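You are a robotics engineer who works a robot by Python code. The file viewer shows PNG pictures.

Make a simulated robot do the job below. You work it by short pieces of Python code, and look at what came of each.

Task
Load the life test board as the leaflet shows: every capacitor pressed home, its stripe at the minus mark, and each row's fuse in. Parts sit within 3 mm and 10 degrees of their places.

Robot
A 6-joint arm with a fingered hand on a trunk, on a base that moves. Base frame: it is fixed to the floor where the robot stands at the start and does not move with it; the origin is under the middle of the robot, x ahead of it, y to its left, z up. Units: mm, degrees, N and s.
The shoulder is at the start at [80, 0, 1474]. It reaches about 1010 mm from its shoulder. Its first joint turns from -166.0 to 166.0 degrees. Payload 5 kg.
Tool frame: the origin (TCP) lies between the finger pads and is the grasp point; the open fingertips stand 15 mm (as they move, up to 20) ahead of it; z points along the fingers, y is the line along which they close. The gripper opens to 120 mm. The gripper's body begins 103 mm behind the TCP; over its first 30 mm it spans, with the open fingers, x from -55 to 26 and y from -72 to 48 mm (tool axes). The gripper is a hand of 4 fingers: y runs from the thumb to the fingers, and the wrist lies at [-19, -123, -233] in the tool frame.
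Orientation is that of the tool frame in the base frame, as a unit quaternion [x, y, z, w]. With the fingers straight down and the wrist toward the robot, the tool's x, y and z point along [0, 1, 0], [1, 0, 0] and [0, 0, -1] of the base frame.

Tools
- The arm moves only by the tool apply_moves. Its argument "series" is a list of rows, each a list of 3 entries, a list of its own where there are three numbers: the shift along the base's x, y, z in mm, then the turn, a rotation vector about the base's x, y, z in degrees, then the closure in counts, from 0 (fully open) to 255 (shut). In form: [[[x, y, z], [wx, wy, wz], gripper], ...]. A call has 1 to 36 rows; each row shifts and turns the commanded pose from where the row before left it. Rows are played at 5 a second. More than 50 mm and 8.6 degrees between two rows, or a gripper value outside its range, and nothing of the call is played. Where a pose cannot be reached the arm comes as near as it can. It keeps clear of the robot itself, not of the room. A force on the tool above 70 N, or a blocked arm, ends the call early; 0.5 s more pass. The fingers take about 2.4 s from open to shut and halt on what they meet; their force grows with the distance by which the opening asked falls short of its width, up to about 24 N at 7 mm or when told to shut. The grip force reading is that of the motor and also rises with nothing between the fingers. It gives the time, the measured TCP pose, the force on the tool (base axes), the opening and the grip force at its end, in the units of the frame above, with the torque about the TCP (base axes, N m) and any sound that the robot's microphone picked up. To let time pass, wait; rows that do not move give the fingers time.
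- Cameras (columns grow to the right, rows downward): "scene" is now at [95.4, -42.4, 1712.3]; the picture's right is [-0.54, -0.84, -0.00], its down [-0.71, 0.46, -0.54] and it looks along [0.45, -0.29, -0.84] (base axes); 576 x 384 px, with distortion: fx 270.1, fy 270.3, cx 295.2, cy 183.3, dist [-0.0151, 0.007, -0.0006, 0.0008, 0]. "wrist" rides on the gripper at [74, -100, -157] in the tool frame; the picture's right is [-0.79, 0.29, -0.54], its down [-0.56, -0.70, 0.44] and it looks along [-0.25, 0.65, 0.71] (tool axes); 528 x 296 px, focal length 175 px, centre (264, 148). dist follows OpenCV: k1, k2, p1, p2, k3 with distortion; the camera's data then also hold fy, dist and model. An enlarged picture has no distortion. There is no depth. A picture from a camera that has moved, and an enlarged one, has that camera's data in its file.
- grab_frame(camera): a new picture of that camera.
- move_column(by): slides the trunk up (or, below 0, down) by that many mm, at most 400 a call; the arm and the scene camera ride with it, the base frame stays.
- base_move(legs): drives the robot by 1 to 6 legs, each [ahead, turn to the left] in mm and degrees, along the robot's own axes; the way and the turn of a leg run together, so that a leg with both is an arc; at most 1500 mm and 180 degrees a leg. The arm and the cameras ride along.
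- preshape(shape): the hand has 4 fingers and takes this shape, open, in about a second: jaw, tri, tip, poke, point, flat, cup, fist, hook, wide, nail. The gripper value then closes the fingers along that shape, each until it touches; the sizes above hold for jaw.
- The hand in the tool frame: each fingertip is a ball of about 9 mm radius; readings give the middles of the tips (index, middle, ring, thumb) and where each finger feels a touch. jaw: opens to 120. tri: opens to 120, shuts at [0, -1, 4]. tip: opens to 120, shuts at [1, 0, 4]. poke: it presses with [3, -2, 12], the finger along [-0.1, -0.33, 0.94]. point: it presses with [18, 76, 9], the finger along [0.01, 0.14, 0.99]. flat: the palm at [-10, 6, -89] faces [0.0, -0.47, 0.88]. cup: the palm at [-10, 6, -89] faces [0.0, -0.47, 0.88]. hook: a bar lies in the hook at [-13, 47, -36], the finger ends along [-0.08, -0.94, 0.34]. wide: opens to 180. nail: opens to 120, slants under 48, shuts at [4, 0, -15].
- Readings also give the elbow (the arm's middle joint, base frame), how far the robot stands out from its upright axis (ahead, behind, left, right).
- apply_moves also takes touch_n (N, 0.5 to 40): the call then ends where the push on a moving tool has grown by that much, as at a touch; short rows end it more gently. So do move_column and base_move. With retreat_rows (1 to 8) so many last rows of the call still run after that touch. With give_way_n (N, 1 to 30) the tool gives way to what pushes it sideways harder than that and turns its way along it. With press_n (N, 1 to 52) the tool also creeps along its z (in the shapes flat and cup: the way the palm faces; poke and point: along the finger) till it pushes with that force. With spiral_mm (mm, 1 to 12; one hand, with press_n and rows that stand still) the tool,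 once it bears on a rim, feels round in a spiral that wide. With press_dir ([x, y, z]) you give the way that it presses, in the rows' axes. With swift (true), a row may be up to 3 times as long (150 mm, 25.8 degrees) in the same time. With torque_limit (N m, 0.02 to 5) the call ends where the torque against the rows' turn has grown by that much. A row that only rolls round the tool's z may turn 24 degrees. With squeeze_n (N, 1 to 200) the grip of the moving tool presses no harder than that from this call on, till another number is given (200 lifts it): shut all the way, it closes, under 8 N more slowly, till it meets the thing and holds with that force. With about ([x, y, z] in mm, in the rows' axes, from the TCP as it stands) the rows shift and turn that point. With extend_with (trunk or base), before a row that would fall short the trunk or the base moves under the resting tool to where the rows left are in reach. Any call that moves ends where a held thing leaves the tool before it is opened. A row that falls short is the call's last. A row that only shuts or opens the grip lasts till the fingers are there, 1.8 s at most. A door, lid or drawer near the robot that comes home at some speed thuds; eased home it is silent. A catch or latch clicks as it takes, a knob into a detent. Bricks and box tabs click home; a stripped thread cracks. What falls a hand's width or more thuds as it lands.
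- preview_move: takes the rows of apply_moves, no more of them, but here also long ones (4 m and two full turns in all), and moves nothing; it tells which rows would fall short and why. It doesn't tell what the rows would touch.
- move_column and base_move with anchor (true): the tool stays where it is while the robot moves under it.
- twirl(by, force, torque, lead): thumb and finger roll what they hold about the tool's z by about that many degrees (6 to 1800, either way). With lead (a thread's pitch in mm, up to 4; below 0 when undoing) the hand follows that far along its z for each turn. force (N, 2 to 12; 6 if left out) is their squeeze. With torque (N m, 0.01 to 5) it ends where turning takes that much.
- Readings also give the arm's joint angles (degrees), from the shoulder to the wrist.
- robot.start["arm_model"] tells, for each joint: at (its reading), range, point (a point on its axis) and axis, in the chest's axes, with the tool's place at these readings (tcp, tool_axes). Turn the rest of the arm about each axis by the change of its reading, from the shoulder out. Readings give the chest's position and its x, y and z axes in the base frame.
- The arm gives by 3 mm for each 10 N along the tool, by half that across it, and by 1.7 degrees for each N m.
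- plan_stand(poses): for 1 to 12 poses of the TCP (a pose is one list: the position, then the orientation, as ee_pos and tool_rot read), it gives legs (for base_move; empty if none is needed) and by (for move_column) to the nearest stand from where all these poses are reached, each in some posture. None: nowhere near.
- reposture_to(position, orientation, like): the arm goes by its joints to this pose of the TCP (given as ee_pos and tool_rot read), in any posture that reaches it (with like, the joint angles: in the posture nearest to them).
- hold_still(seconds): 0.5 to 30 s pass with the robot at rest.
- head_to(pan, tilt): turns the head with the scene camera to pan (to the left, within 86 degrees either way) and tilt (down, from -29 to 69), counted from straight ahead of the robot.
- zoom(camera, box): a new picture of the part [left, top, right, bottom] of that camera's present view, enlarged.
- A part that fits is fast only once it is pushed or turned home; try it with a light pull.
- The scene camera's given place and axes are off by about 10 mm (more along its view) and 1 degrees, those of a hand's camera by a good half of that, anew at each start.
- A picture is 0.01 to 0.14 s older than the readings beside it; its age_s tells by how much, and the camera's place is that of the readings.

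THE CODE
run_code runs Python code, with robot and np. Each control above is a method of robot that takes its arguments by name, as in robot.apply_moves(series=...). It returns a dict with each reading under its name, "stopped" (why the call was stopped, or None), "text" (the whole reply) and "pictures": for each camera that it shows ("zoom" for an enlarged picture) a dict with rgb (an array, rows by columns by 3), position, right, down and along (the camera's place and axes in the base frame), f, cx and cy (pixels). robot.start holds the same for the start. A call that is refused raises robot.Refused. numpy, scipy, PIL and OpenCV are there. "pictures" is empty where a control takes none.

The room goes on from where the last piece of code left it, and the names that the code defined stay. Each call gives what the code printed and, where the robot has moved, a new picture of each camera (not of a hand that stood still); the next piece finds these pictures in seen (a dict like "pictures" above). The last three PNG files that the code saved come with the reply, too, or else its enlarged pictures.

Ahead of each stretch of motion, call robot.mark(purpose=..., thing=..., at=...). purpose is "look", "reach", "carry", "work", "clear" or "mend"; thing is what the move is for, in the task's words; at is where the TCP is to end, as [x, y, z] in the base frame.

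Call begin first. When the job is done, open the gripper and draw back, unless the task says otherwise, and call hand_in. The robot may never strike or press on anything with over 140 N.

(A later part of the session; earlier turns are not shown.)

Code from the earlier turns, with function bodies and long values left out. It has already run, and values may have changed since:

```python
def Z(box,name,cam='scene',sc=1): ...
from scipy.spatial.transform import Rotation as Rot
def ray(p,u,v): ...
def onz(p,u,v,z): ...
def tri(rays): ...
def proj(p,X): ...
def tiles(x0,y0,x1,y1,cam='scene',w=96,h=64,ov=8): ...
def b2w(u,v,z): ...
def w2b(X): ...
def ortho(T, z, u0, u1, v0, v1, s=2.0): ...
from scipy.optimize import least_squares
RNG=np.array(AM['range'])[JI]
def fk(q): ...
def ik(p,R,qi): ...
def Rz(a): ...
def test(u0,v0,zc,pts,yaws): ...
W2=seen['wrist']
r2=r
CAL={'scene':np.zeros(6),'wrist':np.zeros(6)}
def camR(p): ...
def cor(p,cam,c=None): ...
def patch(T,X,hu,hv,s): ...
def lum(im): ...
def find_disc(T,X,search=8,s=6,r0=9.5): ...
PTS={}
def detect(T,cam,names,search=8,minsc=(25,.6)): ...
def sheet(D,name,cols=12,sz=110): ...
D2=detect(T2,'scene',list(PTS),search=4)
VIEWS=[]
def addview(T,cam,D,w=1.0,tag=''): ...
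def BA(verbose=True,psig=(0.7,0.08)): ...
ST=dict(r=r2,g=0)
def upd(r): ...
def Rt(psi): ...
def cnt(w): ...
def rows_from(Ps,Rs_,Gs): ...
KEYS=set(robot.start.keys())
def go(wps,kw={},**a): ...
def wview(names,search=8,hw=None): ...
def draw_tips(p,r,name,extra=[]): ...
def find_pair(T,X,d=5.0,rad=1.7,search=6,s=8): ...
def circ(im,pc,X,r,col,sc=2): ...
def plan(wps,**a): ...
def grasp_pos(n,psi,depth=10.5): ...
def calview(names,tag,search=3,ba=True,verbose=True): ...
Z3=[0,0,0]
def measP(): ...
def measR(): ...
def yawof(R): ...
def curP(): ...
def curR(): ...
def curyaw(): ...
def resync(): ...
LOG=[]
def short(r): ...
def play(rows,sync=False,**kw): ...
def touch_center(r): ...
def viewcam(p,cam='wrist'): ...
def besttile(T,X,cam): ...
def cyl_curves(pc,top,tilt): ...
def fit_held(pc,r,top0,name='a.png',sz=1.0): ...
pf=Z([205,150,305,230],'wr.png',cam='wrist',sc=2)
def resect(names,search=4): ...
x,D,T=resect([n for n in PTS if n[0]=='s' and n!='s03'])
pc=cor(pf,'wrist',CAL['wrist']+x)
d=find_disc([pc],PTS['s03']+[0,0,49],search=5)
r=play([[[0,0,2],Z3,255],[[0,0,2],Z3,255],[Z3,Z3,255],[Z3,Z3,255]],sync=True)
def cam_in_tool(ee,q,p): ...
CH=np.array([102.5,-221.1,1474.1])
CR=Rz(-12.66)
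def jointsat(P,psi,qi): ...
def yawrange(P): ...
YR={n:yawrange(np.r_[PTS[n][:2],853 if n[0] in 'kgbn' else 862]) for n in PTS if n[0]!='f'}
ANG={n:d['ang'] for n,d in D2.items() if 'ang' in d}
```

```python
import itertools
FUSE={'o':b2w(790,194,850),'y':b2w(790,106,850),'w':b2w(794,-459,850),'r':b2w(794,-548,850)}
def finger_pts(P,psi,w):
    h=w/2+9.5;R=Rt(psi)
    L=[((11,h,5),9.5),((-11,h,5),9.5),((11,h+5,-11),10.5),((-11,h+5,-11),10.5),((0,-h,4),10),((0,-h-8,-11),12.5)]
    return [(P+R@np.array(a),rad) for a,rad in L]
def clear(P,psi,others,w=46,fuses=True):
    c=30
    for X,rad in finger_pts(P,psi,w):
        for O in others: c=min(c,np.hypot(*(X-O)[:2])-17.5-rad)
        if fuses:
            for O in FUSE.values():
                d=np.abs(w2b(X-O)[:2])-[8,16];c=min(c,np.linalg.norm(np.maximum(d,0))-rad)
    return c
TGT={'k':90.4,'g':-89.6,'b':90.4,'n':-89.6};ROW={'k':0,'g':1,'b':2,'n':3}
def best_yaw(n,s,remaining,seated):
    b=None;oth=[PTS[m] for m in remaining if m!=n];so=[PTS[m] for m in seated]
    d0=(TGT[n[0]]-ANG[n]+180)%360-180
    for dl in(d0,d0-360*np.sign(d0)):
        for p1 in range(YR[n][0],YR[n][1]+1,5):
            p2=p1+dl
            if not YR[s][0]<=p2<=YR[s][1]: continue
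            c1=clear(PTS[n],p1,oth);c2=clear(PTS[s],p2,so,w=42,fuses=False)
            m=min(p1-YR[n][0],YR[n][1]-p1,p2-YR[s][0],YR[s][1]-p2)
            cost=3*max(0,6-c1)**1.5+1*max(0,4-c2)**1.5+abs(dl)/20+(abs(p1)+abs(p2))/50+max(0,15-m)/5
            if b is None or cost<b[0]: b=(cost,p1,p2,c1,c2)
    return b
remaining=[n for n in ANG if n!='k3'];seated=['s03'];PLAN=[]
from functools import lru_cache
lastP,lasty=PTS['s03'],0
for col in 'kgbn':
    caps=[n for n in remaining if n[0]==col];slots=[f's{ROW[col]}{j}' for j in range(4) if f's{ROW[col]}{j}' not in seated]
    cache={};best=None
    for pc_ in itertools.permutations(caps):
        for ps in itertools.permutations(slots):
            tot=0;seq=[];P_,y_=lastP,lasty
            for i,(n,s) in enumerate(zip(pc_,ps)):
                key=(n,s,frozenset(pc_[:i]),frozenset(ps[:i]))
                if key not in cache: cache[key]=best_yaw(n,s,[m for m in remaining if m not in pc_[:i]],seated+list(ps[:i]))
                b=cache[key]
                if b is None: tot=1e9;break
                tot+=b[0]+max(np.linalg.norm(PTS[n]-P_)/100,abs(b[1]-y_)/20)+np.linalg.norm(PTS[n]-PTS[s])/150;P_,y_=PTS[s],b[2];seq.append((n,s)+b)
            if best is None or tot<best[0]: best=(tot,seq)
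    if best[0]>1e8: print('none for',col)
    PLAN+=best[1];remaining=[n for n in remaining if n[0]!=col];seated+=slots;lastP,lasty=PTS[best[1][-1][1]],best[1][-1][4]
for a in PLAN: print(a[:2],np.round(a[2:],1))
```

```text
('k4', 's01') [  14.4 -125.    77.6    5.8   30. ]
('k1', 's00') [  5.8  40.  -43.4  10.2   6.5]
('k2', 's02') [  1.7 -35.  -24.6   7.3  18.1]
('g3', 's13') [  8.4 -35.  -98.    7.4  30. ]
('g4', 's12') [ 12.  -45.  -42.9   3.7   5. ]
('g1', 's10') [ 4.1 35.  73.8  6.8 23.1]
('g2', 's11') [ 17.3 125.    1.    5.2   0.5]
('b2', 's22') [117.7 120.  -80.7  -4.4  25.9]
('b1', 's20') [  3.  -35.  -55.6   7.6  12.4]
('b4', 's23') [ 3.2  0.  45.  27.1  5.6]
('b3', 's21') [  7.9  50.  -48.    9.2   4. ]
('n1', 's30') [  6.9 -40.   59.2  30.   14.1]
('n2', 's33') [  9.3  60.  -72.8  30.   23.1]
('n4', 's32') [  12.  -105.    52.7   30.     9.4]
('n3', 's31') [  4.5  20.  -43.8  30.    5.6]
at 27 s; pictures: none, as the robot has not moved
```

```python
def yawrange(P,dz=0,ztop=918,mg=2):
    out=[]
    for sgn in(-1,1):
        lims=[]
        for z in(P[2],ztop):
            Pz=np.r_[P[:2],z-dz];q,e=jointsat(Pz,0,np.array([0,15,85,0,-65,0.]));last=0
            for y in range(0,171,5):
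                q,e=jointsat(Pz,sgn*y,q)
                if e>.5 or (q<RNG[:,0]+mg).any() or (q>RNG[:,1]-mg).any() or q[2]<24: break
                last=y
            lims.append(last)
        out.append(sgn*min(lims))
    return out
YRS={}
for dz in(0,45,80):
    YRS[dz]={n:yawrange(np.r_[PTS[n][:2],853 if n[0] in 'kgbn' else 862],dz) for n in PTS if n[0]!='f'}
for n in YRS[0]: print(n,[YRS[dz][n] for dz in YRS])
rem=['b1','b2','b3','b4','n1','n2','n3','n4']
print([(p,round(clear(PTS['b2'],p,[PTS[m] for m in rem if m!='b2']),1)) for p in range(-90,150,10)])
```

```text
g1 [[-55, 115], [-40, 100], [-25, 90]]
k1 [[-75, 140], [-80, 125], [-70, 110]]
n1 [[-70, 140], [-55, 125], [-45, 115]]
b1 [[-60, 160], [-80, 140], [-70, 130]]
k2 [[-60, 135], [-75, 160], [-90, 140]]
g2 [[-50, 165], [-75, 155], [-60, 140]]
n2 [[-50, 145], [-60, 165], [-85, 160]]
b2 [[-50, 130], [-60, 145], [-75, 165]]
k3 [[-130, 85], [-145, 70], [-130, 55]]
g3 [[-150, 65], [-135, 50], [-120, 35]]
b3 [[-125, 70], [-140, 90], [-165, 80]]
n3 [[-135, 75], [-160, 70], [-150, 55]]
k4 [[-155, 60], [-150, 45], [-135, 35]]
n4 [[-120, 55], [-135, 70], [-145, 85]]
g4 [[-130, 55], [-145, 75], [-165, 80]]
b4 [[-145, 65], [-165, 65], [-160, 50]]
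s00 [[-100, 125], [-110, 105], [-100, 95]]
s01 [[-105, 120], [-120, 100], [-105, 90]]
s02 [[-110, 110], [-125, 95], [-110, 80]]
s03 [[-125, 95], [-125, 80], [-110, 70]]
s10 [[-85, 105], [-100, 125], [-120, 130]]
s11 [[-90, 100], [-105, 120], [-125, 125]]
s12 [[-100, 90], [-115, 115], [-135, 115]]
s13 [[-110, 90], [-125, 115], [-145, 100]]
s20 [[-75, 95], [-90, 110], [-100, 125]]
s21 [[-85, 85], [-95, 100], [-105, 115]]
s22 [[-95, 80], [-105, 95], [-115, 110]]
s23 [[-100, 75], [-115, 90], [-125, 105]]
s30 [[-70, 90], [-80, 105], [-90, 115]]
s31 [[-80, 80], [-90, 95], [-100, 105]]
s32 [[-90, 70], [-100, 85], [-110, 95]]
s33 [[-100, 65], [-110, 75], [-120, 90]]
[(-90, np.float64(-10.6)), (-80, np.float64(-8.9)), (-70, np.float64(-4.4)), (-60, np.float64(1.7)), (-50, np.float64(8.5)), (-40, np.float64(15.6)), (-30, np.float64(22.6)), (-20, np.float64(29.4)), (-10, 30), (0, np.float64(27.0)), (10, np.float64(22.7)), (20, np.float64(20.0)), (30, np.float64(13.9)), (40, np.float64(7.3)), (50, np.float64(1.1)), (60, np.float64(-4.0)), (70, np.float64(-6.9)), (80, np.float64(-6.6)), (90, np.float64(-3.3)), (100, np.float64(-6.4)), (110, np.float64(-7.0)), (120, np.float64(-4.4)), (130, np.float64(0.5)), (140, np.float64(6.6))]
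at 27 s; pictures: none, as the robot has not moved
```

```python
YRS[50]={n:yawrange(np.r_[PTS[n][:2],853 if n[0] in 'kgbn' else 862],50) for n in PTS if n[0]!='f'}
remaining=[n for n in ANG if n!='k3'];seated=['s03'];PLAN=[]
lastP,lasty=PTS['s03'],0
for col in 'kgbn':
    YR=YRS[0 if col=='k' else 50]
    caps=[n for n in remaining if n[0]==col];slots=[f's{ROW[col]}{j}' for j in range(4) if f's{ROW[col]}{j}' not in seated]
    cache={};best=None
    for pc_ in itertools.permutations(caps):
        for ps in itertools.permutations(slots):
            tot=0;seq=[];P_,y_=lastP,lasty
            for i,(n,s) in enumerate(zip(pc_,ps)):
                key=(n,s,frozenset(pc_[:i]),frozenset(ps[:i]))
                if key not in cache: cache[key]=best_yaw(n,s,[m for m in remaining if m not in pc_[:i]],seated+list(ps[:i]))
                b=cache[key]
                if b is None: tot=1e9;break
                tot+=b[0]+max(np.linalg.norm(PTS[n]-P_)/100,abs(b[1]-y_)/20)+np.linalg.norm(PTS[n]-PTS[s])/150;P_,y_=PTS[s],b[2];seq.append((n,s)+b)
            if best is None or tot<best[0]: best=(tot,seq)
    PLAN+=best[1];remaining=[n for n in remaining if n[0]!=col];seated+=slots;lastP,lasty=PTS[best[1][-1][1]],best[1][-1][4]
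for a in PLAN: print(a[:2],np.round(a[2:],1))
```

```text
('k4', 's01') [  14.2 -130.    72.6    8.3   30. ]
('k1', 's00') [  5.8  40.  -43.4  10.2   6.5]
('k2', 's02') [  1.7 -35.  -24.6   7.3  18.1]
('g2', 's10') [  8.7  50.  -74.    8.5  23.7]
('g1', 's12') [ 4.1 35.  73.8  6.8 23.1]
('g4', 's11') [10.4 45.  47.1  4.   5. ]
('g3', 's13') [   8.5  -55.  -118.    17.3    3.6]
('b2', 's20') [ 14.  -50.  109.3   8.5  25.7]
('b3', 's21') [  6.9  40.  -58.   10.2   5.5]
('b1', 's22') [  2.8 -35.  -55.6   7.6   7. ]
('b4', 's23') [ 3.2  0.  45.  27.1  5.6]
('n3', 's31') [  4.5   0.  -63.8  30.   17.7]
('n1', 's30') [  6.9 -40.   59.2  30.    5.2]
('n2', 's33') [  9.3  40.  -92.8  30.   30. ]
('n4', 's32') [  11.  -115.    42.7   30.     4.4]
at 27 s; pictures: none, as the robot has not moved
```

```python
RCAM=Rot.from_rotvec(np.radians([-34.82,48.0,140.58])).as_matrix();PCAM=np.array([74.1,-100,-155.8])
def tool_from_cam(p):
    R=camR(p)@RCAM.T;return np.array(p['position'])-R@PCAM,R
def sync_cam():
    p=robot.grab_frame(camera='wrist')['pictures']['wrist'];P,R=tool_from_cam(p);return P,R,p
def arc(p0,y0,p1,y1,g,up0,up1,ztr):
    """rise straight by up0, travel at ztr, come straight down the last up1"""
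    L=np.linalg.norm((p1-p0)[:2]);f=min(.3,28/L);w=[]
    fy=min(f,12/max(abs(y1-y0),1))
    if up0: w.append((p0+[0,0,up0],y0,g))
    w.append((np.r_[(p0+(p1-p0)*f)[:2],ztr],y0+(y1-y0)*fy,g))
    w.append((np.r_[(p1+(p0-p1)*f)[:2],ztr],y1+(y0-y1)*fy,g))
    if up1: w.append((p1+[0,0,up1],y1,g))
    w.append((p1,y1,g));return w
CIN=np.array([.4,.2,0]);DEPTH=10.5
def release(name,w=43):
    robot.mark(purpose='clear',thing=name,at=(curP()+[0,0,35]).tolist())
    return play([[Z3,Z3,cnt(w)]])
NAME={'k':'black capacitor','g':'green capacitor','b':'blue capacitor','n':'brown capacitor'}
def approach(n,psi,up0=30):
    tg=PTS[n]-Rt(psi)@CIN-[0,0,DEPTH]
    robot.mark(purpose='reach',thing=NAME[n[0]],at=tg.tolist())
    return go(arc(curP(),curyaw(),tg+[0,0,36],psi,cnt(45),up0,0,912),vmax=45,wmax=8)
def look_pick(n,tag):
    names=[m for m in REM]+[s for s in PTS if s[0] in 'sf' and s not in SEATED]
    D=calview(names,tag,search=4,verbose=False)
    return D
REM=[n for n in ANG if n!='k3'];SEATED=['s03']
release('black capacitor')
resync()
r=approach('k4',-130)
D=look_pick('k4','W6');print(CAL,VIEWS[-1]['dv'])
P,R,p=sync_cam();print('cap in tool',R.T@(PTS['k4']-P),w2b(P-measP()))
pf=Z([200,120,330,250],'wr.png',cam='wrist',sc=2)
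```

```text
t 29.0 uvz [ 789.69 -313.36  863.3 ] yaw 1.7 err [-0.83 -1.56 -0.1 ] [0. 0. 0.] F [ 0.13 -0.48  0.3 ] w 44.4 gf 0.0 stop None {'mean force': [1.09, -0.34, -0.47]}
t 33.7 uvz [ 662.36 -567.98  891.1 ] yaw -129.7 err [-0.05  0.78  1.67] [ 0.34 -0.08  0.34] F [-0.9   0.69  0.1 ] w 44.8 gf 0.1 stop None {}
[('n3', [-0.1, -2.9], -26), ('k4', [-0.1, -3.1], -112)]
{'scene': array([-3.2 ,  7.83, 15.42, -0.53, -0.22, -0.24]), 'wrist': array([ 2.15,  1.26, -7.64,  0.05, -0.22,  0.17])} [ 0.01  0.45  0.03 -0.02 -0.   -0.  ]
cap in tool [ 0.78  2.07 28.63] [ 0.06 -0.55  0.29]
at 34 s; pictures: scene, wrist, wr.png
```

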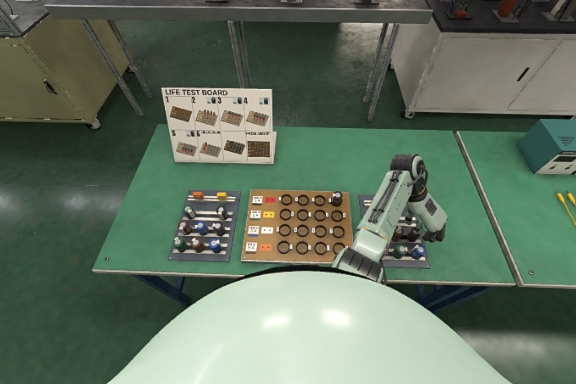

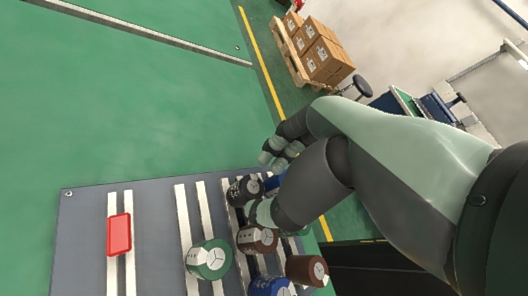

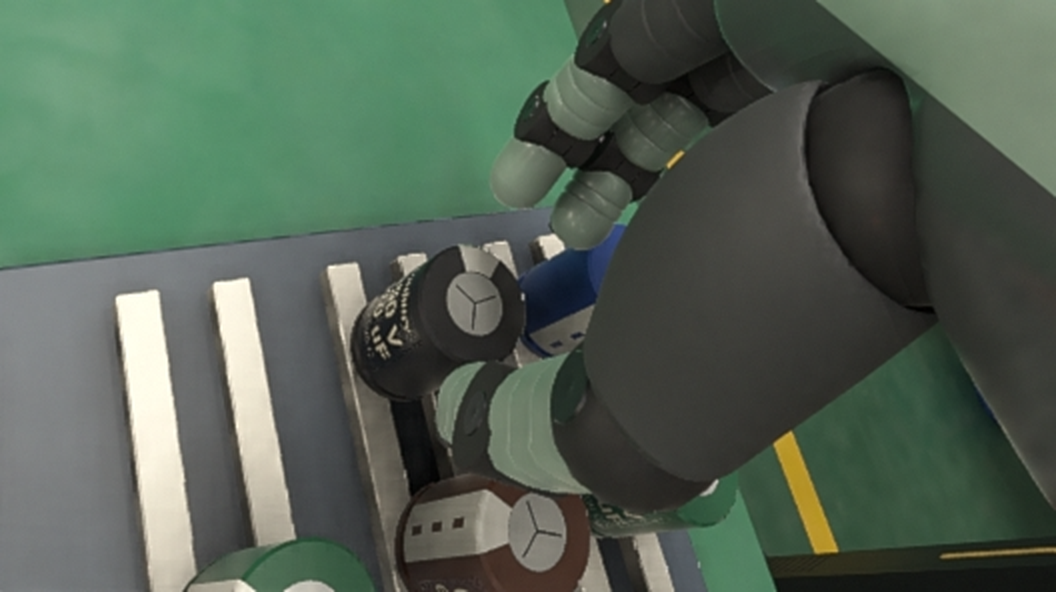

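```python
HELD={}
def grip(n):
    P,R,p=sync_cam()
    T,D=wview([n],search=5);X=PTS[n];ang=ANG[n]
    if n in D and abs(D[n]['r']-8.95)<.35 and D[n]['score']>45:
        X=D[n]['X']
        if abs((D[n]['ang']-ang+180)%360-180)>4: print('stripe differs',D[n]['ang'],ang)
    else: print('not seen, map used')
    d=X-R@CIN-[0,0,DEPTH]-P;print('descent',w2b(d))
    assert np.linalg.norm(d[:2])<7
    lat=np.r_[d[:2],0];g=cnt(45)
    rows=[[(lat+[0,0,d[2]*.18]).tolist(),Z3,g]]+[[[0,0,d[2]*f],Z3,g] for f in(.3,.28,.17,.07)]+[[Z3,Z3,g],[Z3,Z3,255]]
    r=play(rows)
    P,R,p=sync_cam()
    HELD.update(n=n,top=X[2]-P[2]+1.2,ang=ang-yawof(R),c=touch_center(r)[0] if 'touch' in r else None)
    print('cap was at',R.T@(X-P),HELD)
    assert sum(t is not None for t in r.get('touch',[]))==3 and 24<r['gripper_width']<34
    REM.remove(n)
    return r
r=grip('k4')
pf=Z([205,150,305,230],'wr.png',cam='wrist',sc=2)
```

```text
descent [ -1.03  -2.16 -39.13]
t 36.6 uvz [ 662.04 -570.34  850.5 ] yaw -129.7 err [0.67 0.59 0.21] [ 0.2  -0.16  0.34] F [ 0.1 -0.8 -0.5] w 26.6 gf 24.4 stop None {'mean force': [0.04, -0.01, 0.09], 'touch': [[8.8, 15.5, 4.5], [-8.3, 15.6, 3.7], None, [1.6, -17.3, 2.7]]}
cap was at [  0.93   0.75 -10.68] {'n': 'k4', 'top': np.float64(11.872934972074358), 'ang': np.float64(17.520725378728258), 'c': array([0.2 , 0.26])}
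at 37 s; pictures: scene, wrist, wr.png
```

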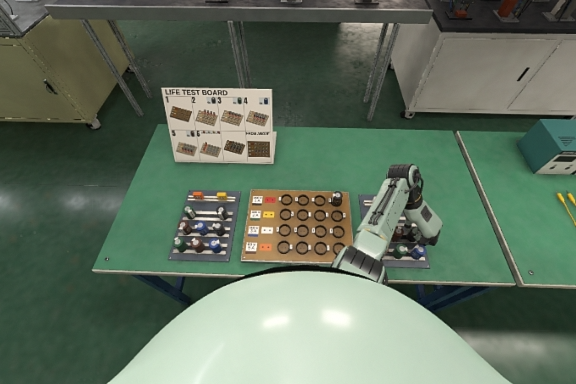

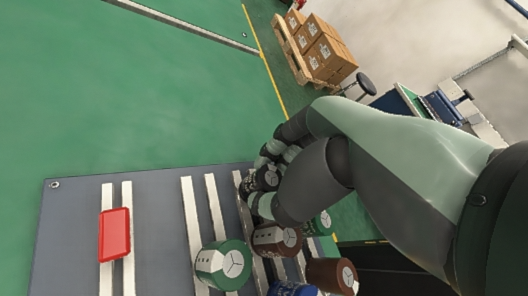

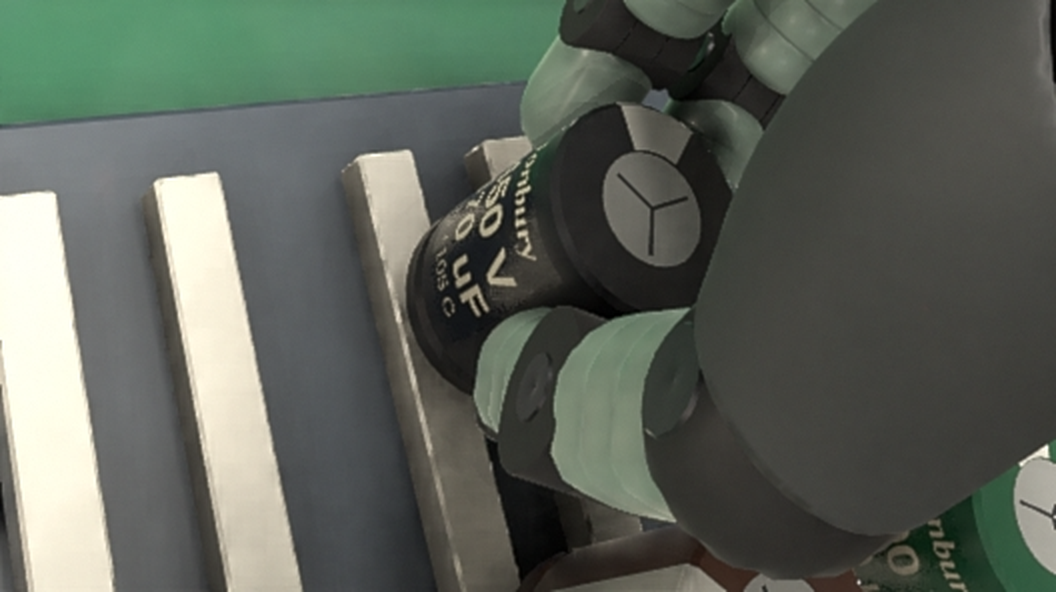

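```python
HCAP=50.0
def carry(s,psi_plan):
    n=HELD['n'];psi=psi_plan+((TGT[n[0]]-HELD['ang']-psi_plan+180)%360-180)
    seat=PTS[s]-Rt(psi)@np.array([.6,1.0,0])+[0,0,HCAP-HELD['top']]
    robot.mark(purpose='carry',thing=NAME[n[0]],at=seat.tolist())
    HELD.update(s=s,psi=psi)
    return go(arc(curP(),curyaw(),seat+[0,0,18],psi,255,48,30,933),vmax=42,wmax=8)
def measure(tag,name='a.png'):
    s=HELD['s'];n=HELD['n']
    nv=len(VIEWS)
    D=calview([a for a in PTS if a[0] in 'sf' and a not in SEATED and a!=s],tag,search=3,verbose=False)
    pf=Z([205,150,305,230],None,cam='wrist');pc=viewcam(pf)
    P,R=tool_from_cam(pf);top0=P+R@np.array([.6,1.5,-HELD['top']])
    d=find_disc([pc],top0,search=5)
    tp,bt,tl,nn=fit_held(pc,dict(ST['r'],ee_pos=P),d['X'],name=name,sz=.5)
    print('disc r %.2f ang %.1f'%(d['r'],d['ang']),'top in tool',R.T@(d['X']-P),'top-slot',w2b(d['X']-PTS[s]),'fit foot-slot',w2b(bt-PTS[s]),'tilt',tl,nn,'touch',touch_center(ST['r'])[0])
    HELD.update(d=d,bt=bt,tl=tl,pc=pc)
    return d
r=carry('s01',72.6)
d=measure('W7');print(CAL,VIEWS[-1]['dv'])
```

```text
t 43.2 uvz [ 789.43 -188.19  881.2 ] yaw 72.9 err [-0.45  1.2   1.13] [-0.46  0.13  0.04] F [-0.31 -0.39 -0.4 ] w 26.5 gf 23.8 stop None {'touch': [[9.5, 14.6, 4.4], [-8.3, 16.4, 3.7], None, [1.0, -16.3, 2.6]]}
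[('s00', [0.8, -0.6]), ('s02', [0.9, -0.4]), ('f0', [0.8, -0.6]), ('s10', [1.0, -0.6]), ('s11', [1.0, -0.5]), ('s12', [1.0, -0.3]), ('f1', [0.9, -0.6]), ('s20', [1.0, -0.7]), ('s21', [1.1, -0.5]), ('s22', [1.1, -0.4]), ('f2', [1.0, -0.6]), ('s30', [1.1, -0.6]), ('s31', [1.3, -0.6]), ('f3', [1.3, -0.7])]
disc r 8.88 ang 89.2 top in tool [  0.2    0.86 -11.87] top-slot [-0.86 -0.01 69.43] fit foot-slot [-1.39 -1.29 20.94] tilt [-1.55  0.52] [72, 37, 30, 0] touch [-0.97  0.79]
{'scene': array([-3.42,  7.36, 14.91, -0.53, -0.21, -0.23]), 'wrist': array([ 2.25,  0.63, -7.94,  0.01, -0.21,  0.18])} [-0.12 -0.36 -0.29 -0.   -0.01  0.01]
at 43 s; pictures: scene, wrist, a.png
```

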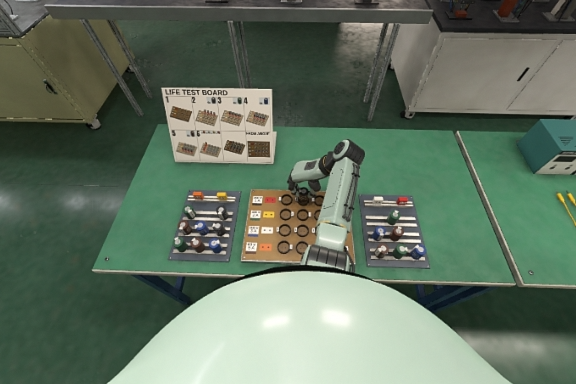

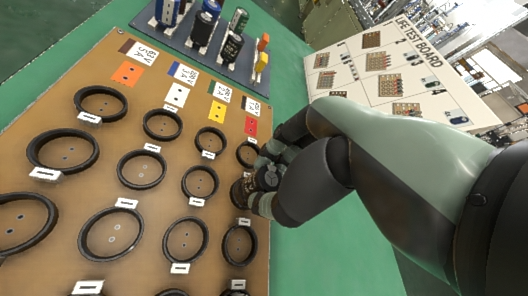

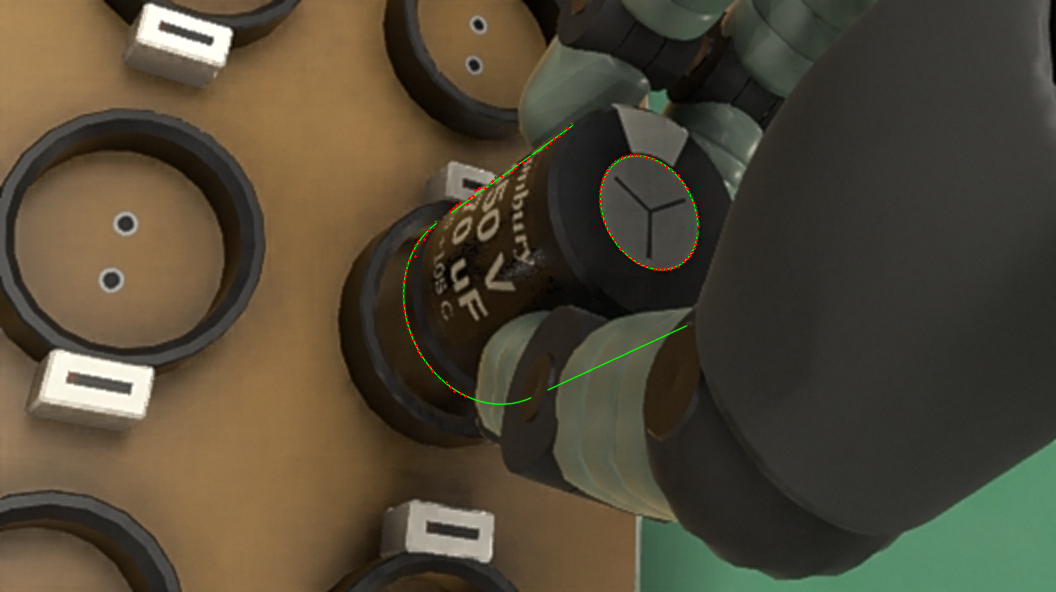

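```python
def insert(wfoot=.6):
    s=HELD['s'];n=HELD['n'];d=HELD['d']
    foot=HELD['bt'] if np.abs(HELD['tl']).max()<3.5 else d['X']
    off=(wfoot*foot+(1-wfoot)*d['X']-PTS[s]);off[2]=0
    assert np.linalg.norm(off)<6
    da=(TGT[n[0]]-d['ang']+180)%360-180
    assert abs(da)<8,da
    h=d['X'][2]-HCAP-PTS[s][2]
    robot.mark(purpose='work',thing=NAME[n[0]],at=(curP()-off-[0,0,h]).tolist())
    rows=[[(-off+[0,0,-3]).tolist(),[0,0,float(da)],255]]+[[[0,0,-(h+9)/6],Z3,255]]*6
    r=play(rows,touch_n=14,sync=False)
    P,R,p=sync_cam()
    print('top above board',P[2]+HELD['top']-PTS[s][2],'heard',r.get('heard'))
    return r
r=insert();print(r['text'])
pf=Z([205,150,305,230],'wr.png',cam='wrist',sc=2)
```

```text
t 45.3 uvz [ 791.8  -187.36  860.7 ] yaw 74.3 err [ 0.74  1.25 12.05] [-0.34  0.23  0.28] F [-2.4   2.06  1.7 ] w 25.3 gf 23.1 stop stopped in row 7: the force on the tool changed by as much as was asked; the commanded pose now lies on the row's line, as far along as the tool got {'touch': [[8.0, 13.7, 4.4], [-7.7, 14.0, 3.7], None, [1.1, -17.8, 2.9]], 'heard': 'snap', 'stopped in row 7': "the force on the tool changed by as much as was asked; the commanded pose now lies on the row's line, as far along as the tool got"}
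top above board 50.518271571050036 heard snap
time: 45.3
ee_pos: [719.0, -380.9, 860.7]
tool_rot: [0.261, 0.965, -0.003, -0.002]
ft_force: [-1.8, 2.6, 1.7]
wrist_torque: [0.03, 0.04, 0.01]
gripper_width: 25.3
grasp_force: 23.1
shape: tri
fingertips: [[10.3, 19.9, 5.7], [-10.0, 20.6, 4.1], [-32.8, -5.5, -78.8], [1.5, -24.9, 2.9]]
touch: [[8.0, 13.7, 4.4], [-7.7, 14.0, 3.7], -, [1.1, -17.8, 2.9]]
joint angles: [14.9, 26.6, 0.0, 64.2, 36.5, -89.1, -87.3]
elbow: [372.0, -338.2, 1129.2]
joints allow a turn about the tool's z of: [210.0, -40.0]
trunk travel left (down, up): [-754.0, 86.0]
robot x, y, heading: [103.6, -219.9, -12.6]
stands out: [702.0, 296.0, 338.0, 338.0]
chest position: [100.8, -220.3, 1473.8]
chest axes: [[0.9757, -0.219, 0.0009], [0.219, 0.9757, -0.0001], [-0.0008, 0.0003, 1.0]]
head pan, tilt: [0.0, 55.0]
heard: snap
stopped in row 7: the force on the tool changed by as much as was asked; the commanded pose now lies on the row's line, as far along as the tool got
at 45 s; pictures: scene, wrist, wr.png
```

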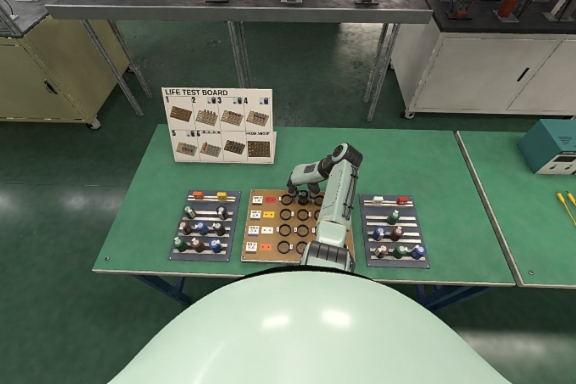

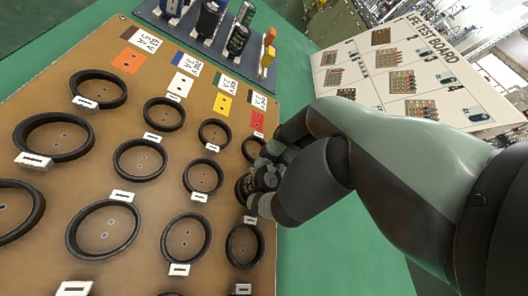

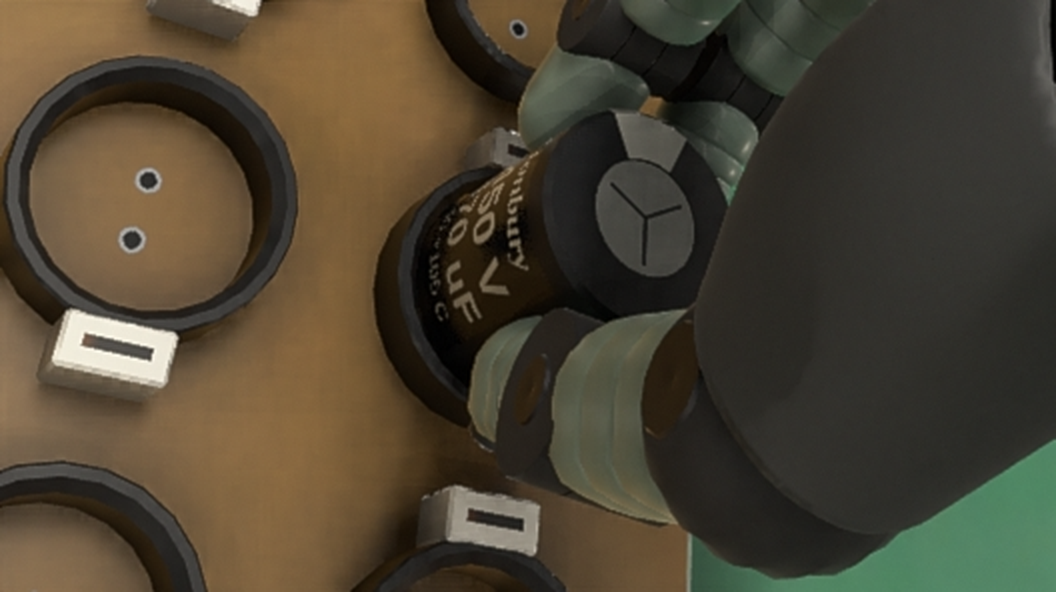

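```python
def sync_z():
    P,R=LOG[-1][0].copy(),LOG[-1][1];P[2]=measP()[2];ST['cmd']=(P,R)
def insert(wfoot=.5):
    s=HELD['s'];n=HELD['n'];d=HELD['d']
    foot=HELD['bt'] if np.abs(HELD['tl']).max()<3.5 else d['X']
    off=(wfoot*foot+(1-wfoot)*d['X']-PTS[s]);off[2]=0
    assert np.linalg.norm(off)<6
    da=(TGT[n[0]]-d['ang']+180)%360-180
    assert abs(da)<8,da
    h=d['X'][2]-HCAP-PTS[s][2]
    robot.mark(purpose='work',thing=NAME[n[0]],at=(curP()-off-[0,0,h]).tolist())
    rows=[[(-off+[0,0,-3]).tolist(),[0,0,float(da)],255]]+[[[0,0,-(h+12)/7],Z3,255]]*7
    r=play(rows,touch_n=14)
    if r['stopped']: sync_z()
    P,R,p=sync_cam();hh=P[2]+HELD['top']-PTS[s][2]
    print('top above board %.1f'%hh,'heard',r.get('heard'))
    ok=r.get('heard')=='snap' and hh<51.8
    if ok: SEATED.append(s)
    return ok
def cycle(n,s,psi1,psi2,rel=True,up0=30):
    if rel: release(NAME[HELD['n'][0]])
    approach(n,psi1,up0=up0)
    look_pick(n,'P'+n)
    grip(n)
    carry(s,psi2)
    measure('H'+s)
    ok=insert()
    Z([205,150,305,230],'wr.png',cam='wrist',sc=1)
    return ok
sync_z();SEATED.append('s01')
print(cycle('k1','s00',40,-43.4))
```

```text
t 46.8 uvz [ 791.33 -187.17  859.4 ] yaw 74.2 err [ 0.27  1.44 -1.3 ] [-0.34  0.12  0.17] F [-0.03  0.1  -0.4 ] w 42.6 gf 0.0 stop None {'mean force': [-0.36, 0.55, 1.26]}
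t 49.9 uvz [719.81 100.49 888.1 ] yaw 40.1 err [ 0.22  0.31 -0.49] [-0.22  0.43  0.08] F [-1.28 -0.64 -0.5 ] w 44.9 gf 0.2 stop None {}
[('g1', [1.8, -0.2], -128), ('k1', [1.3, -0.4], 174), ('n1', [1.8, -0.0], 171), ('b1', [1.5, -0.2], 111), ('k2', [1.1, -0.1], 80), ('g2', [1.7, 0.2], 35), ('n2', [1.4, 0.1], 44)]
descent [  0.23  -0.86 -34.88]
t 52.8 uvz [721.27 100.45 854.4 ] yaw 40.1 err [1.44 1.13 0.7 ] [-0.22  0.43  0.08] F [-0.03  0.1   0.  ] w 24.6 gf 16.4 stop None {'mean force': [0.09, 0.06, 0.22], 'touch': [[8.8, 15.2, 4.9], [-7.9, 15.4, 4.4], None, [0.4, -17.3, 3.6]]}
cap was at [  0.22   0.8  -10.15] {'n': 'k1', 'top': np.float64(11.34740281503191), 'ang': np.float64(133.80313968810734), 'c': array([0.27, 0.06]), 's': 's01', 'psi': np.float64(72.87927462127175), 'd': {'X': array([ 716.27, -381.05,  893.65]), 'r': np.float64(8.87619266131049), 'ang': np.float64(89.21899877177663), 'wid': np.float32(48.16053), 'score': np.float64(41.32119369506836), 'im': array([[[19, 18, 15],
        [22, 21, 18],
        [24, 23, 21],
        ...,
        [43, 42, 38],
        [44, 43, 38],
        [44, 44, 38]],

       [[17, 16, 14],
        [19, 18, 16],
        [21, 20, 18],
        ...,
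        [44, 43, 39],
        [43, 42, 38],
        [44, 44, 39]],

       [[18, 18, 15],
        [20, 19, 17],
        [23, 22, 20],
        ...,
        [44, 43, 39],
        [43, 42, 38],
        [44, 43, 39]],

       ...,

       [[85, 65, 37],
        [87, 66, 38],
        [89, 67, 40],
        ...,
        [21, 15,  2],
        [25, 19,  6],
        [41, 37, 22]],

       [[87, 66, 39],
        [89, 68, 39],
        [90, 68, 40],
        ...,
        [22, 15,  4],
        [18, 12,  0],
        [24, 19,  6]],

       [[89, 68, 40],
        [91, 69, 40],
        [91, 70, 41],
        ...,
        [24, 17,  5],
        [21, 14,  3],
        [22, 15,  4]]], shape=(289, 289, 3), dtype=uint8), 'c': (np.float64(148.36961877065704), np.float64(142.81770060305644))}, 'bt': array([ 715.44, -382.16,  845.17]), 'tl': array([-1.55,  0.52]), 'pc': {'position': array([ 598.23, -431.34, 1045.25]), 'right': array([ 0.83, -0.17,  0.54]), 'down': array([ 0.11, -0.89, -0.44]), 'along': array([ 0.55,  0.42, -0.72]), 'f': 648.8, 'cx': 297.3, 'cy': -7.4, 'age_s': 0.121, 'rgb': array([[[170, 133,  84],
        [171, 133,  84],
        [170, 133,  84],
        ...,
        [ 30,  29,  27],
        [  6,   6,   4],
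        [  8,   8,   7]],

       [[167, 131,  82],
        [169, 132,  83],
        [168, 131,  83],
        ...,
        [ 32,  31,  28],
        [  5,   4,   3],
        [  7,   7,   6]],

       [[165, 130,  82],
        [167, 131,  82],
        [169, 132,  84],
        ...,
        [ 31,  29,  27],
        [  4,   3,   2],
        [  8,   7,   6]],

       ...,

       [[135, 110,  80],
        [138, 114,  83],
        [138, 114,  82],
        ...,
        [ 91, 144, 110],
        [ 90, 143, 110],
        [ 89, 142, 109]],

       [[137, 111,  80],
        [141, 116,  85],
        [142, 117,  86],
        ...,
        [ 89, 143, 109],
        [ 90, 143, 110],
        [ 89, 142, 109]],

       [[137, 110,  79],
        [139, 112,  82],
        [141, 115,  84],
        ...,
        [ 90, 144, 110],
        [ 89, 143, 109],
        [ 90, 143, 110]]], shape=(296, 528, 3), dtype=uint8)}}
t 56.5 uvz [ 789.   -125.47  881.7 ] yaw -43.4 err [ 0.24  0.55 -0.37] [0.24 0.27 0.05] F [ 0.1   0.03 -0.9 ] w 23.9 gf 17.1 stop None {'touch': [[8.2, 16.2, 5.0], [-8.6, 15.2, 4.6], None, [-0.1, -16.6, 2.9]]}
[('f0', [-0.1, -0.4]), ('s10', [-0.4, -0.8]), ('s21', [-0.7, -1.0]), ('s22', [-0.7, -1.4])]
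disc r 8.92 ang 92.2 top in tool [  1.42  -0.89 -11.34] top-slot [-0.97  2.26 69.25] fit foot-slot [-1.48  1.33 20.06] tilt [-0.54  0.65] [62, 35, 30, 0] touch [0.74 0.61]
t 58.5 uvz [ 788.94 -126.    862.  ] yaw -44.9 err [-1.05  1.81 14.18] [ 0.27 -0.24  0.3 ] F [-0.86  0.91  2.4 ] w 23.9 gf 23.6 stop stopped in row 8: the force on the tool changed by as much as was asked; the commanded pose now lies on the row's line, as far along as the tool got {'touch': [[8.1, 14.5, 5.5], [-9.1, 14.9, 4.4], None, [-0.5, -17.9, 2.7]], 'heard': 'snap', 'stopped in row 8': "the force on the tool changed by as much as was asked; the commanded pose now lies on the row's line, as far along as the tool got"}
top above board 50.0 heard snap
True
at 58 s; pictures: scene, wrist, a.png, wr.png
```

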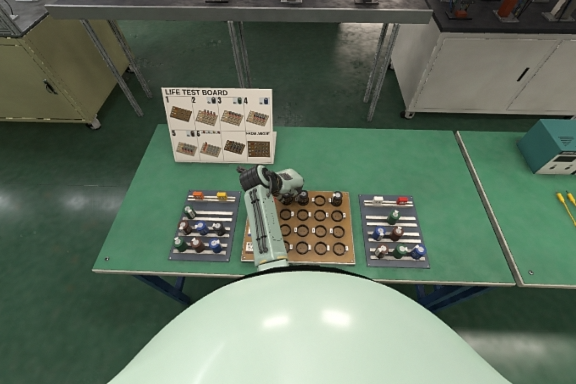

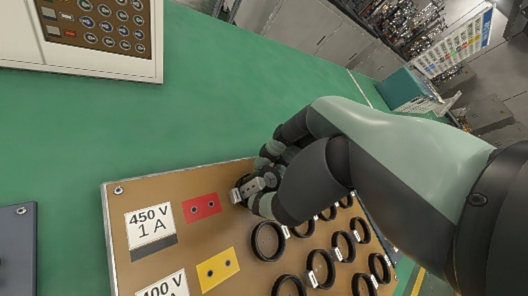

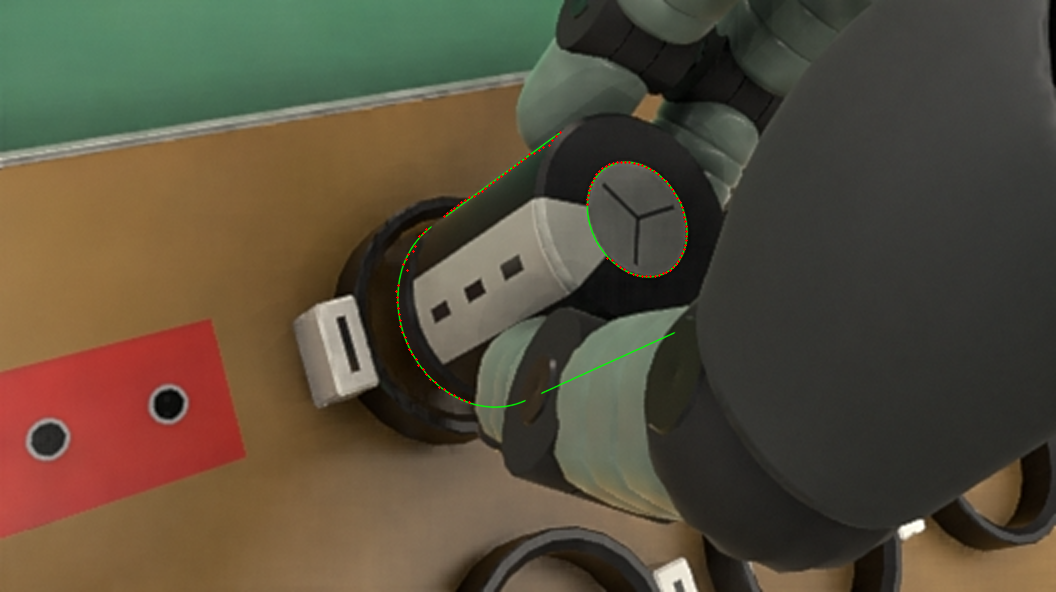

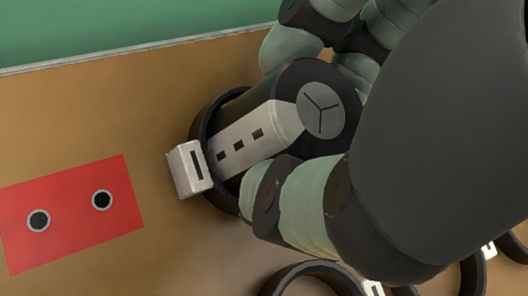

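```python
def grip(n):
    P,R,p=sync_cam()
    T,D=wview([n],search=5);X=PTS[n];ang=ANG[n]
    if n in D and abs(D[n]['r']-8.95)<.35 and D[n]['score']>35:
        X=D[n]['X']
        if abs((D[n]['ang']-ang+180)%360-180)>4: print('stripe differs',D[n]['ang'],ang)
    else: print('not seen, map used')
    d=X-R@CIN-[0,0,DEPTH]-P;print('descent',w2b(d))
    assert np.linalg.norm(d[:2])<7
    lat=np.r_[d[:2],0];g=cnt(45)
    rows=[[(lat+[0,0,d[2]*.18]).tolist(),Z3,g]]+[[[0,0,d[2]*f],Z3,g] for f in(.3,.28,.17,.07)]+[[Z3,Z3,g],[Z3,Z3,255]]
    r=play(rows)
    P,R,p=sync_cam();HELD.clear()
    HELD.update(n=n,top=X[2]-P[2]+1.2,ang=ang-yawof(R))
    print('cap was at',R.T@(X-P))
    assert sum(t is not None for t in r.get('touch',[]))==3 and 21<r['gripper_width']<34
    REM.remove(n)
    return r
def short(r):
    e=measP()-curP()
    print('t',r['time'],'uvz',w2b(r['ee_pos']),'yaw %.1f'%yawof(measR()),'err',w2b(e),'F',w2b(r['ft_force']),'w',r['gripper_width'],'gf',r['grasp_force'],'stop',(r['stopped'] or '')[:50],{k:v for k,v in r.items() if k not in KEYS and 'joints allow' not in k and 'stopped' not in k and k not in('touch','mean force')},'tch',[int(t is not None) for t in r.get('touch',[])])
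def insert(wfoot=.5):
    s=HELD['s'];n=HELD['n'];d=HELD['d']
    foot=HELD['bt'] if np.abs(HELD['tl']).max()<3.5 else d['X']
    off=(wfoot*foot+(1-wfoot)*d['X']-PTS[s]);off[2]=0
    assert np.linalg.norm(off)<6
    da=(TGT[n[0]]-d['ang']+180)%360-180
    assert abs(da)<8,da
    h=d['X'][2]-HCAP-PTS[s][2]
    robot.mark(purpose='work',thing=NAME[n[0]],at=(curP()-off-[0,0,h]).tolist())
    rows=[[(-off+[0,0,-3]).tolist(),[0,0,float(da)],255]]+[[[0,0,-(h+15)/7],Z3,255]]*7
    r=play(rows,touch_n=14)
    if r['stopped']: sync_z()
    P,R,p=sync_cam();hh=P[2]+HELD['top']-PTS[s][2]
    print('top above board %.1f'%hh,'heard',r.get('heard'))
    ok=r.get('heard')=='snap' and hh<51.8
    if ok: SEATED.append(s)
    return ok
print(cycle('k2','s02',-35,-24.6))
```

```text
t 59.9 uvz [ 791.08 -127.1   861.5 ] yaw -44.9 err [ 1.09  0.72 -0.5 ] F [0.14 0.24 0.5 ] w 43.2 gf 0.1 stop  {} tch []
t 62.6 uvz [656.55 101.37 889.8 ] yaw -35.1 err [-0.93  1.54  0.12] F [ 0.42 -0.41  0.2 ] w 44.7 gf 0.0 stop  {} tch []
[('g1', [-0.2, -0.3], -127), ('n1', [-0.7, -0.6], 172), ('b1', [-0.6, -1.0], 112), ('k2', [-0.4, -1.4], 80), ('b2', [-0.9, -1.7], -70)]
descent [  0.46  -2.35 -38.07]
t 65.2 uvz [659.58  96.89 851.  ] yaw -35.1 err [ 1.64 -0.59 -0.62] F [-0.14 -0.24 -0.5 ] w 24.9 gf 17.0 stop  {} tch [1, 1, 0, 1]
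cap was at [  2.25  -1.91 -11.71]
t 68.6 uvz [ 789.46 -250.59  878.1 ] yaw -24.7 err [ 0.09 -0.25 -1.77] F [-0.2   0.36 -0.8 ] w 22.6 gf 24.0 stop  {} tch [1, 1, 0, 1]
[('s10', [0.4, 0.0]), ('s11', [0.4, -0.1]), ('s12', [0.4, -0.4]), ('s13', [0.4, -0.8])]
disc r 8.90 ang 93.4 top in tool [  1.88  -1.69 -12.91] top-slot [-2.06  2.45 68.16] fit foot-slot [-2.64  1.72 19.41] tilt [-0.7   0.73] [62, 32, 30, 0] touch [ 1.54 -0.88]
t 70.6 uvz [ 790.88 -252.08  861.  ] yaw -27.6 err [-0.84  0.35 17.29] F [-1.57 -0.72  1.9 ] w 23.0 gf 24.1 stop stopped in row 7: the force on the tool changed by {'heard': 'snap'} tch [1, 1, 0, 1]
top above board 49.0 heard snap
True
at 71 s; pictures: scene, wrist, a.png, wr.png
```

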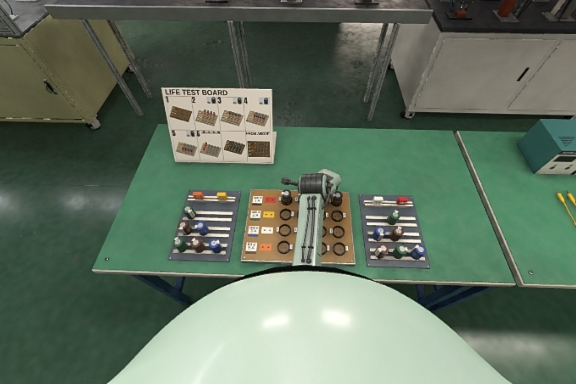

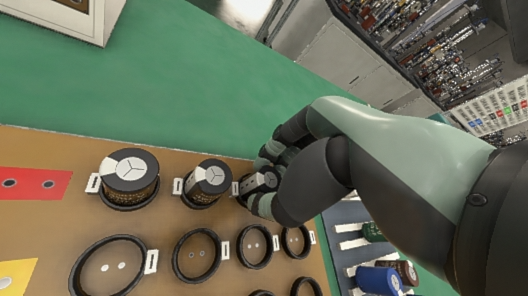

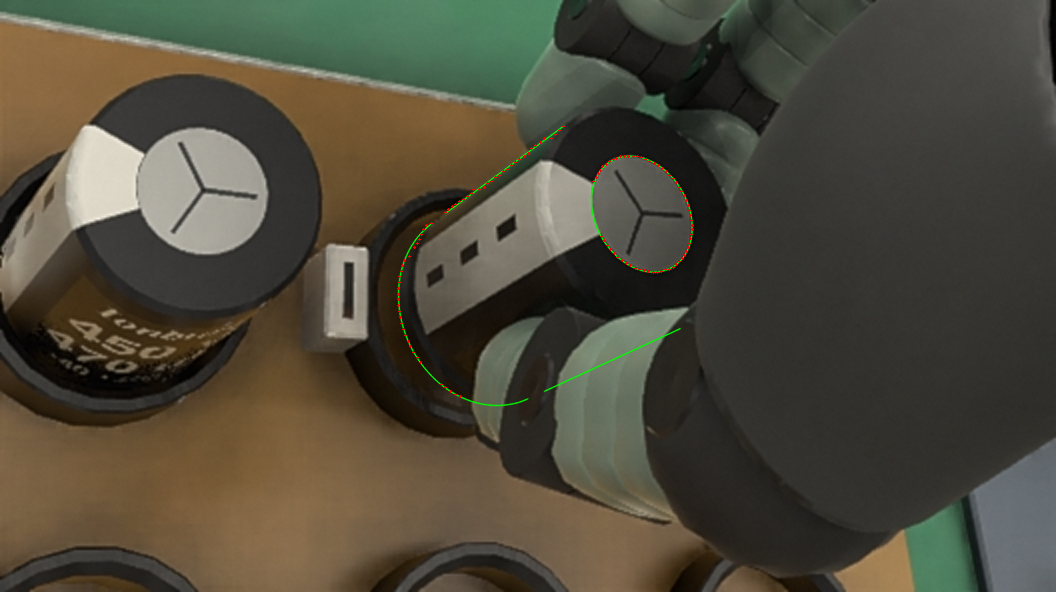

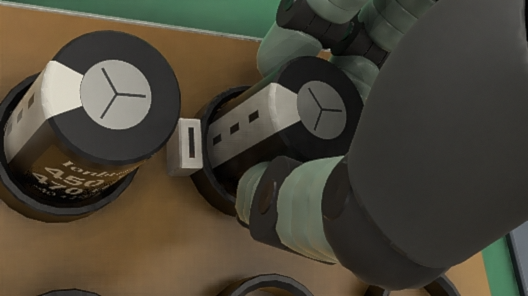

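```python
print(ST['r']['fingertips'])
import inspect
_grip_ff=b2w(-0.9,0,0)
def grip(n):
    P,R,p=sync_cam()
    T,D=wview([n],search=5);X=PTS[n];ang=ANG[n]
    if n in D and abs(D[n]['r']-8.95)<.35 and D[n]['score']>35:
        X=(D[n]['X']+PTS[n])/2 if np.linalg.norm(D[n]['X']-PTS[n])<2 else D[n]['X']
        if abs((D[n]['ang']-ang+180)%360-180)>4: print('stripe differs',D[n]['ang'],ang)
    else: print('not seen, map used')
    Pe=.5*P+.2*measP()+.3*curP()
    d=X-R@CIN-[0,0,DEPTH]-Pe+_grip_ff;print('descent',w2b(d))
    assert np.linalg.norm(d[:2])<7
    lat=np.r_[d[:2],0];g=cnt(45)
    rows=[[(lat+[0,0,d[2]*.18]).tolist(),Z3,g]]+[[[0,0,d[2]*f],Z3,g] for f in(.3,.28,.17,.07)]+[[Z3,Z3,g],[Z3,Z3,255]]
    r=play(rows)
    P,R,p=sync_cam();HELD.clear()
    HELD.update(n=n,top=X[2]-(.7*P[2]+.3*measP()[2])+1.2,ang=ang-yawof(R))
    print('cap was at',R.T@(X-P))
    assert sum(t is not None for t in r.get('touch',[]))==3 and 20<r['gripper_width']<34
    REM.remove(n)
    return r
release('black capacitor')
r=upd(robot.move_column(by=50));ST['cmd']=(curP()+[0,0,50],curR());short(r);print(r['chest position'])
print(cycle('g2','s10',50,-74,rel=False,up0=0))
```

```text
[[11.8, 18.9, 4.4], [-12.2, 17.8, 4.5], [-34.9, -4.9, -77.7], [0.6, -25.4, 2.9]]
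t 72.1 uvz [ 792.23 -251.32  859.1 ] yaw -27.2 err [ 0.51  1.12 -1.9 ] F [ 0.17 -0.27 -0.7 ] w 43.6 gf 0.0 stop  {} tch []
t 73.3 uvz [ 792.79 -251.07  909.  ] yaw -27.2 err [ 1.07  1.36 -2.  ] F [ 0.27 -0.24 -0.1 ] w 43.6 gf 0.0 stop  {} tch []
[101.0, -221.1, 1525.1]
t 76.9 uvz [595.58 221.58 887.1 ] yaw 50.1 err [ 0.77  2.08 -2.06] F [-0.2   0.36 -0.2 ] w 44.5 gf 0.0 stop  {} tch []
[('g2', [-1.0, 0.4], 34), ('n2', [-1.1, 0.4], 34)]
descent [ -1.51  -1.12 -35.37]
t 79.5 uvz [592.66 220.1  852.5 ] yaw 50.1 err [-0.64  1.72 -1.3 ] F [ 0.17 -0.27  0.4 ] w 27.1 gf 17.2 stop  {} tch [1, 1, 0, 1]
cap was at [ -0.77   1.63 -10.25]
t 84.1 uvz [ 727.92 -124.64  877.1 ] yaw -73.5 err [ 1.11  1.15 -3.7 ] F [ 0.32 -0.43 -0.4 ] w 24.3 gf 24.0 stop  {} tch [1, 1, 0, 1]
[('f0', [-0.5, 0.0]), ('f1', [-0.3, -0.0]), ('s30', [0.1, 0.2]), ('s31', [0.2, 0.4])]
disc r 8.81 ang -90.9 top in tool [ -1.34  -0.4  -11.56] top-slot [-3.39  1.59 65.95] fit foot-slot [-3.12  2.22 17.21] tilt [ 0.97 -0.38] [72, 37, 30, 0] touch [-3.27 -0.06]
t 86.0 uvz [ 731.56 -126.69  860.8 ] yaw -72.5 err [ 1.49  1.   13.94] F [1.06 1.1  1.6 ] w 24.3 gf 23.8 stop stopped in row 7: the force on the tool changed by {'heard': 'snap'} tch [1, 1, 0, 1]
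top above board 50.6 heard snap
True
at 86 s; pictures: scene, wrist, a.png, wr.png
```

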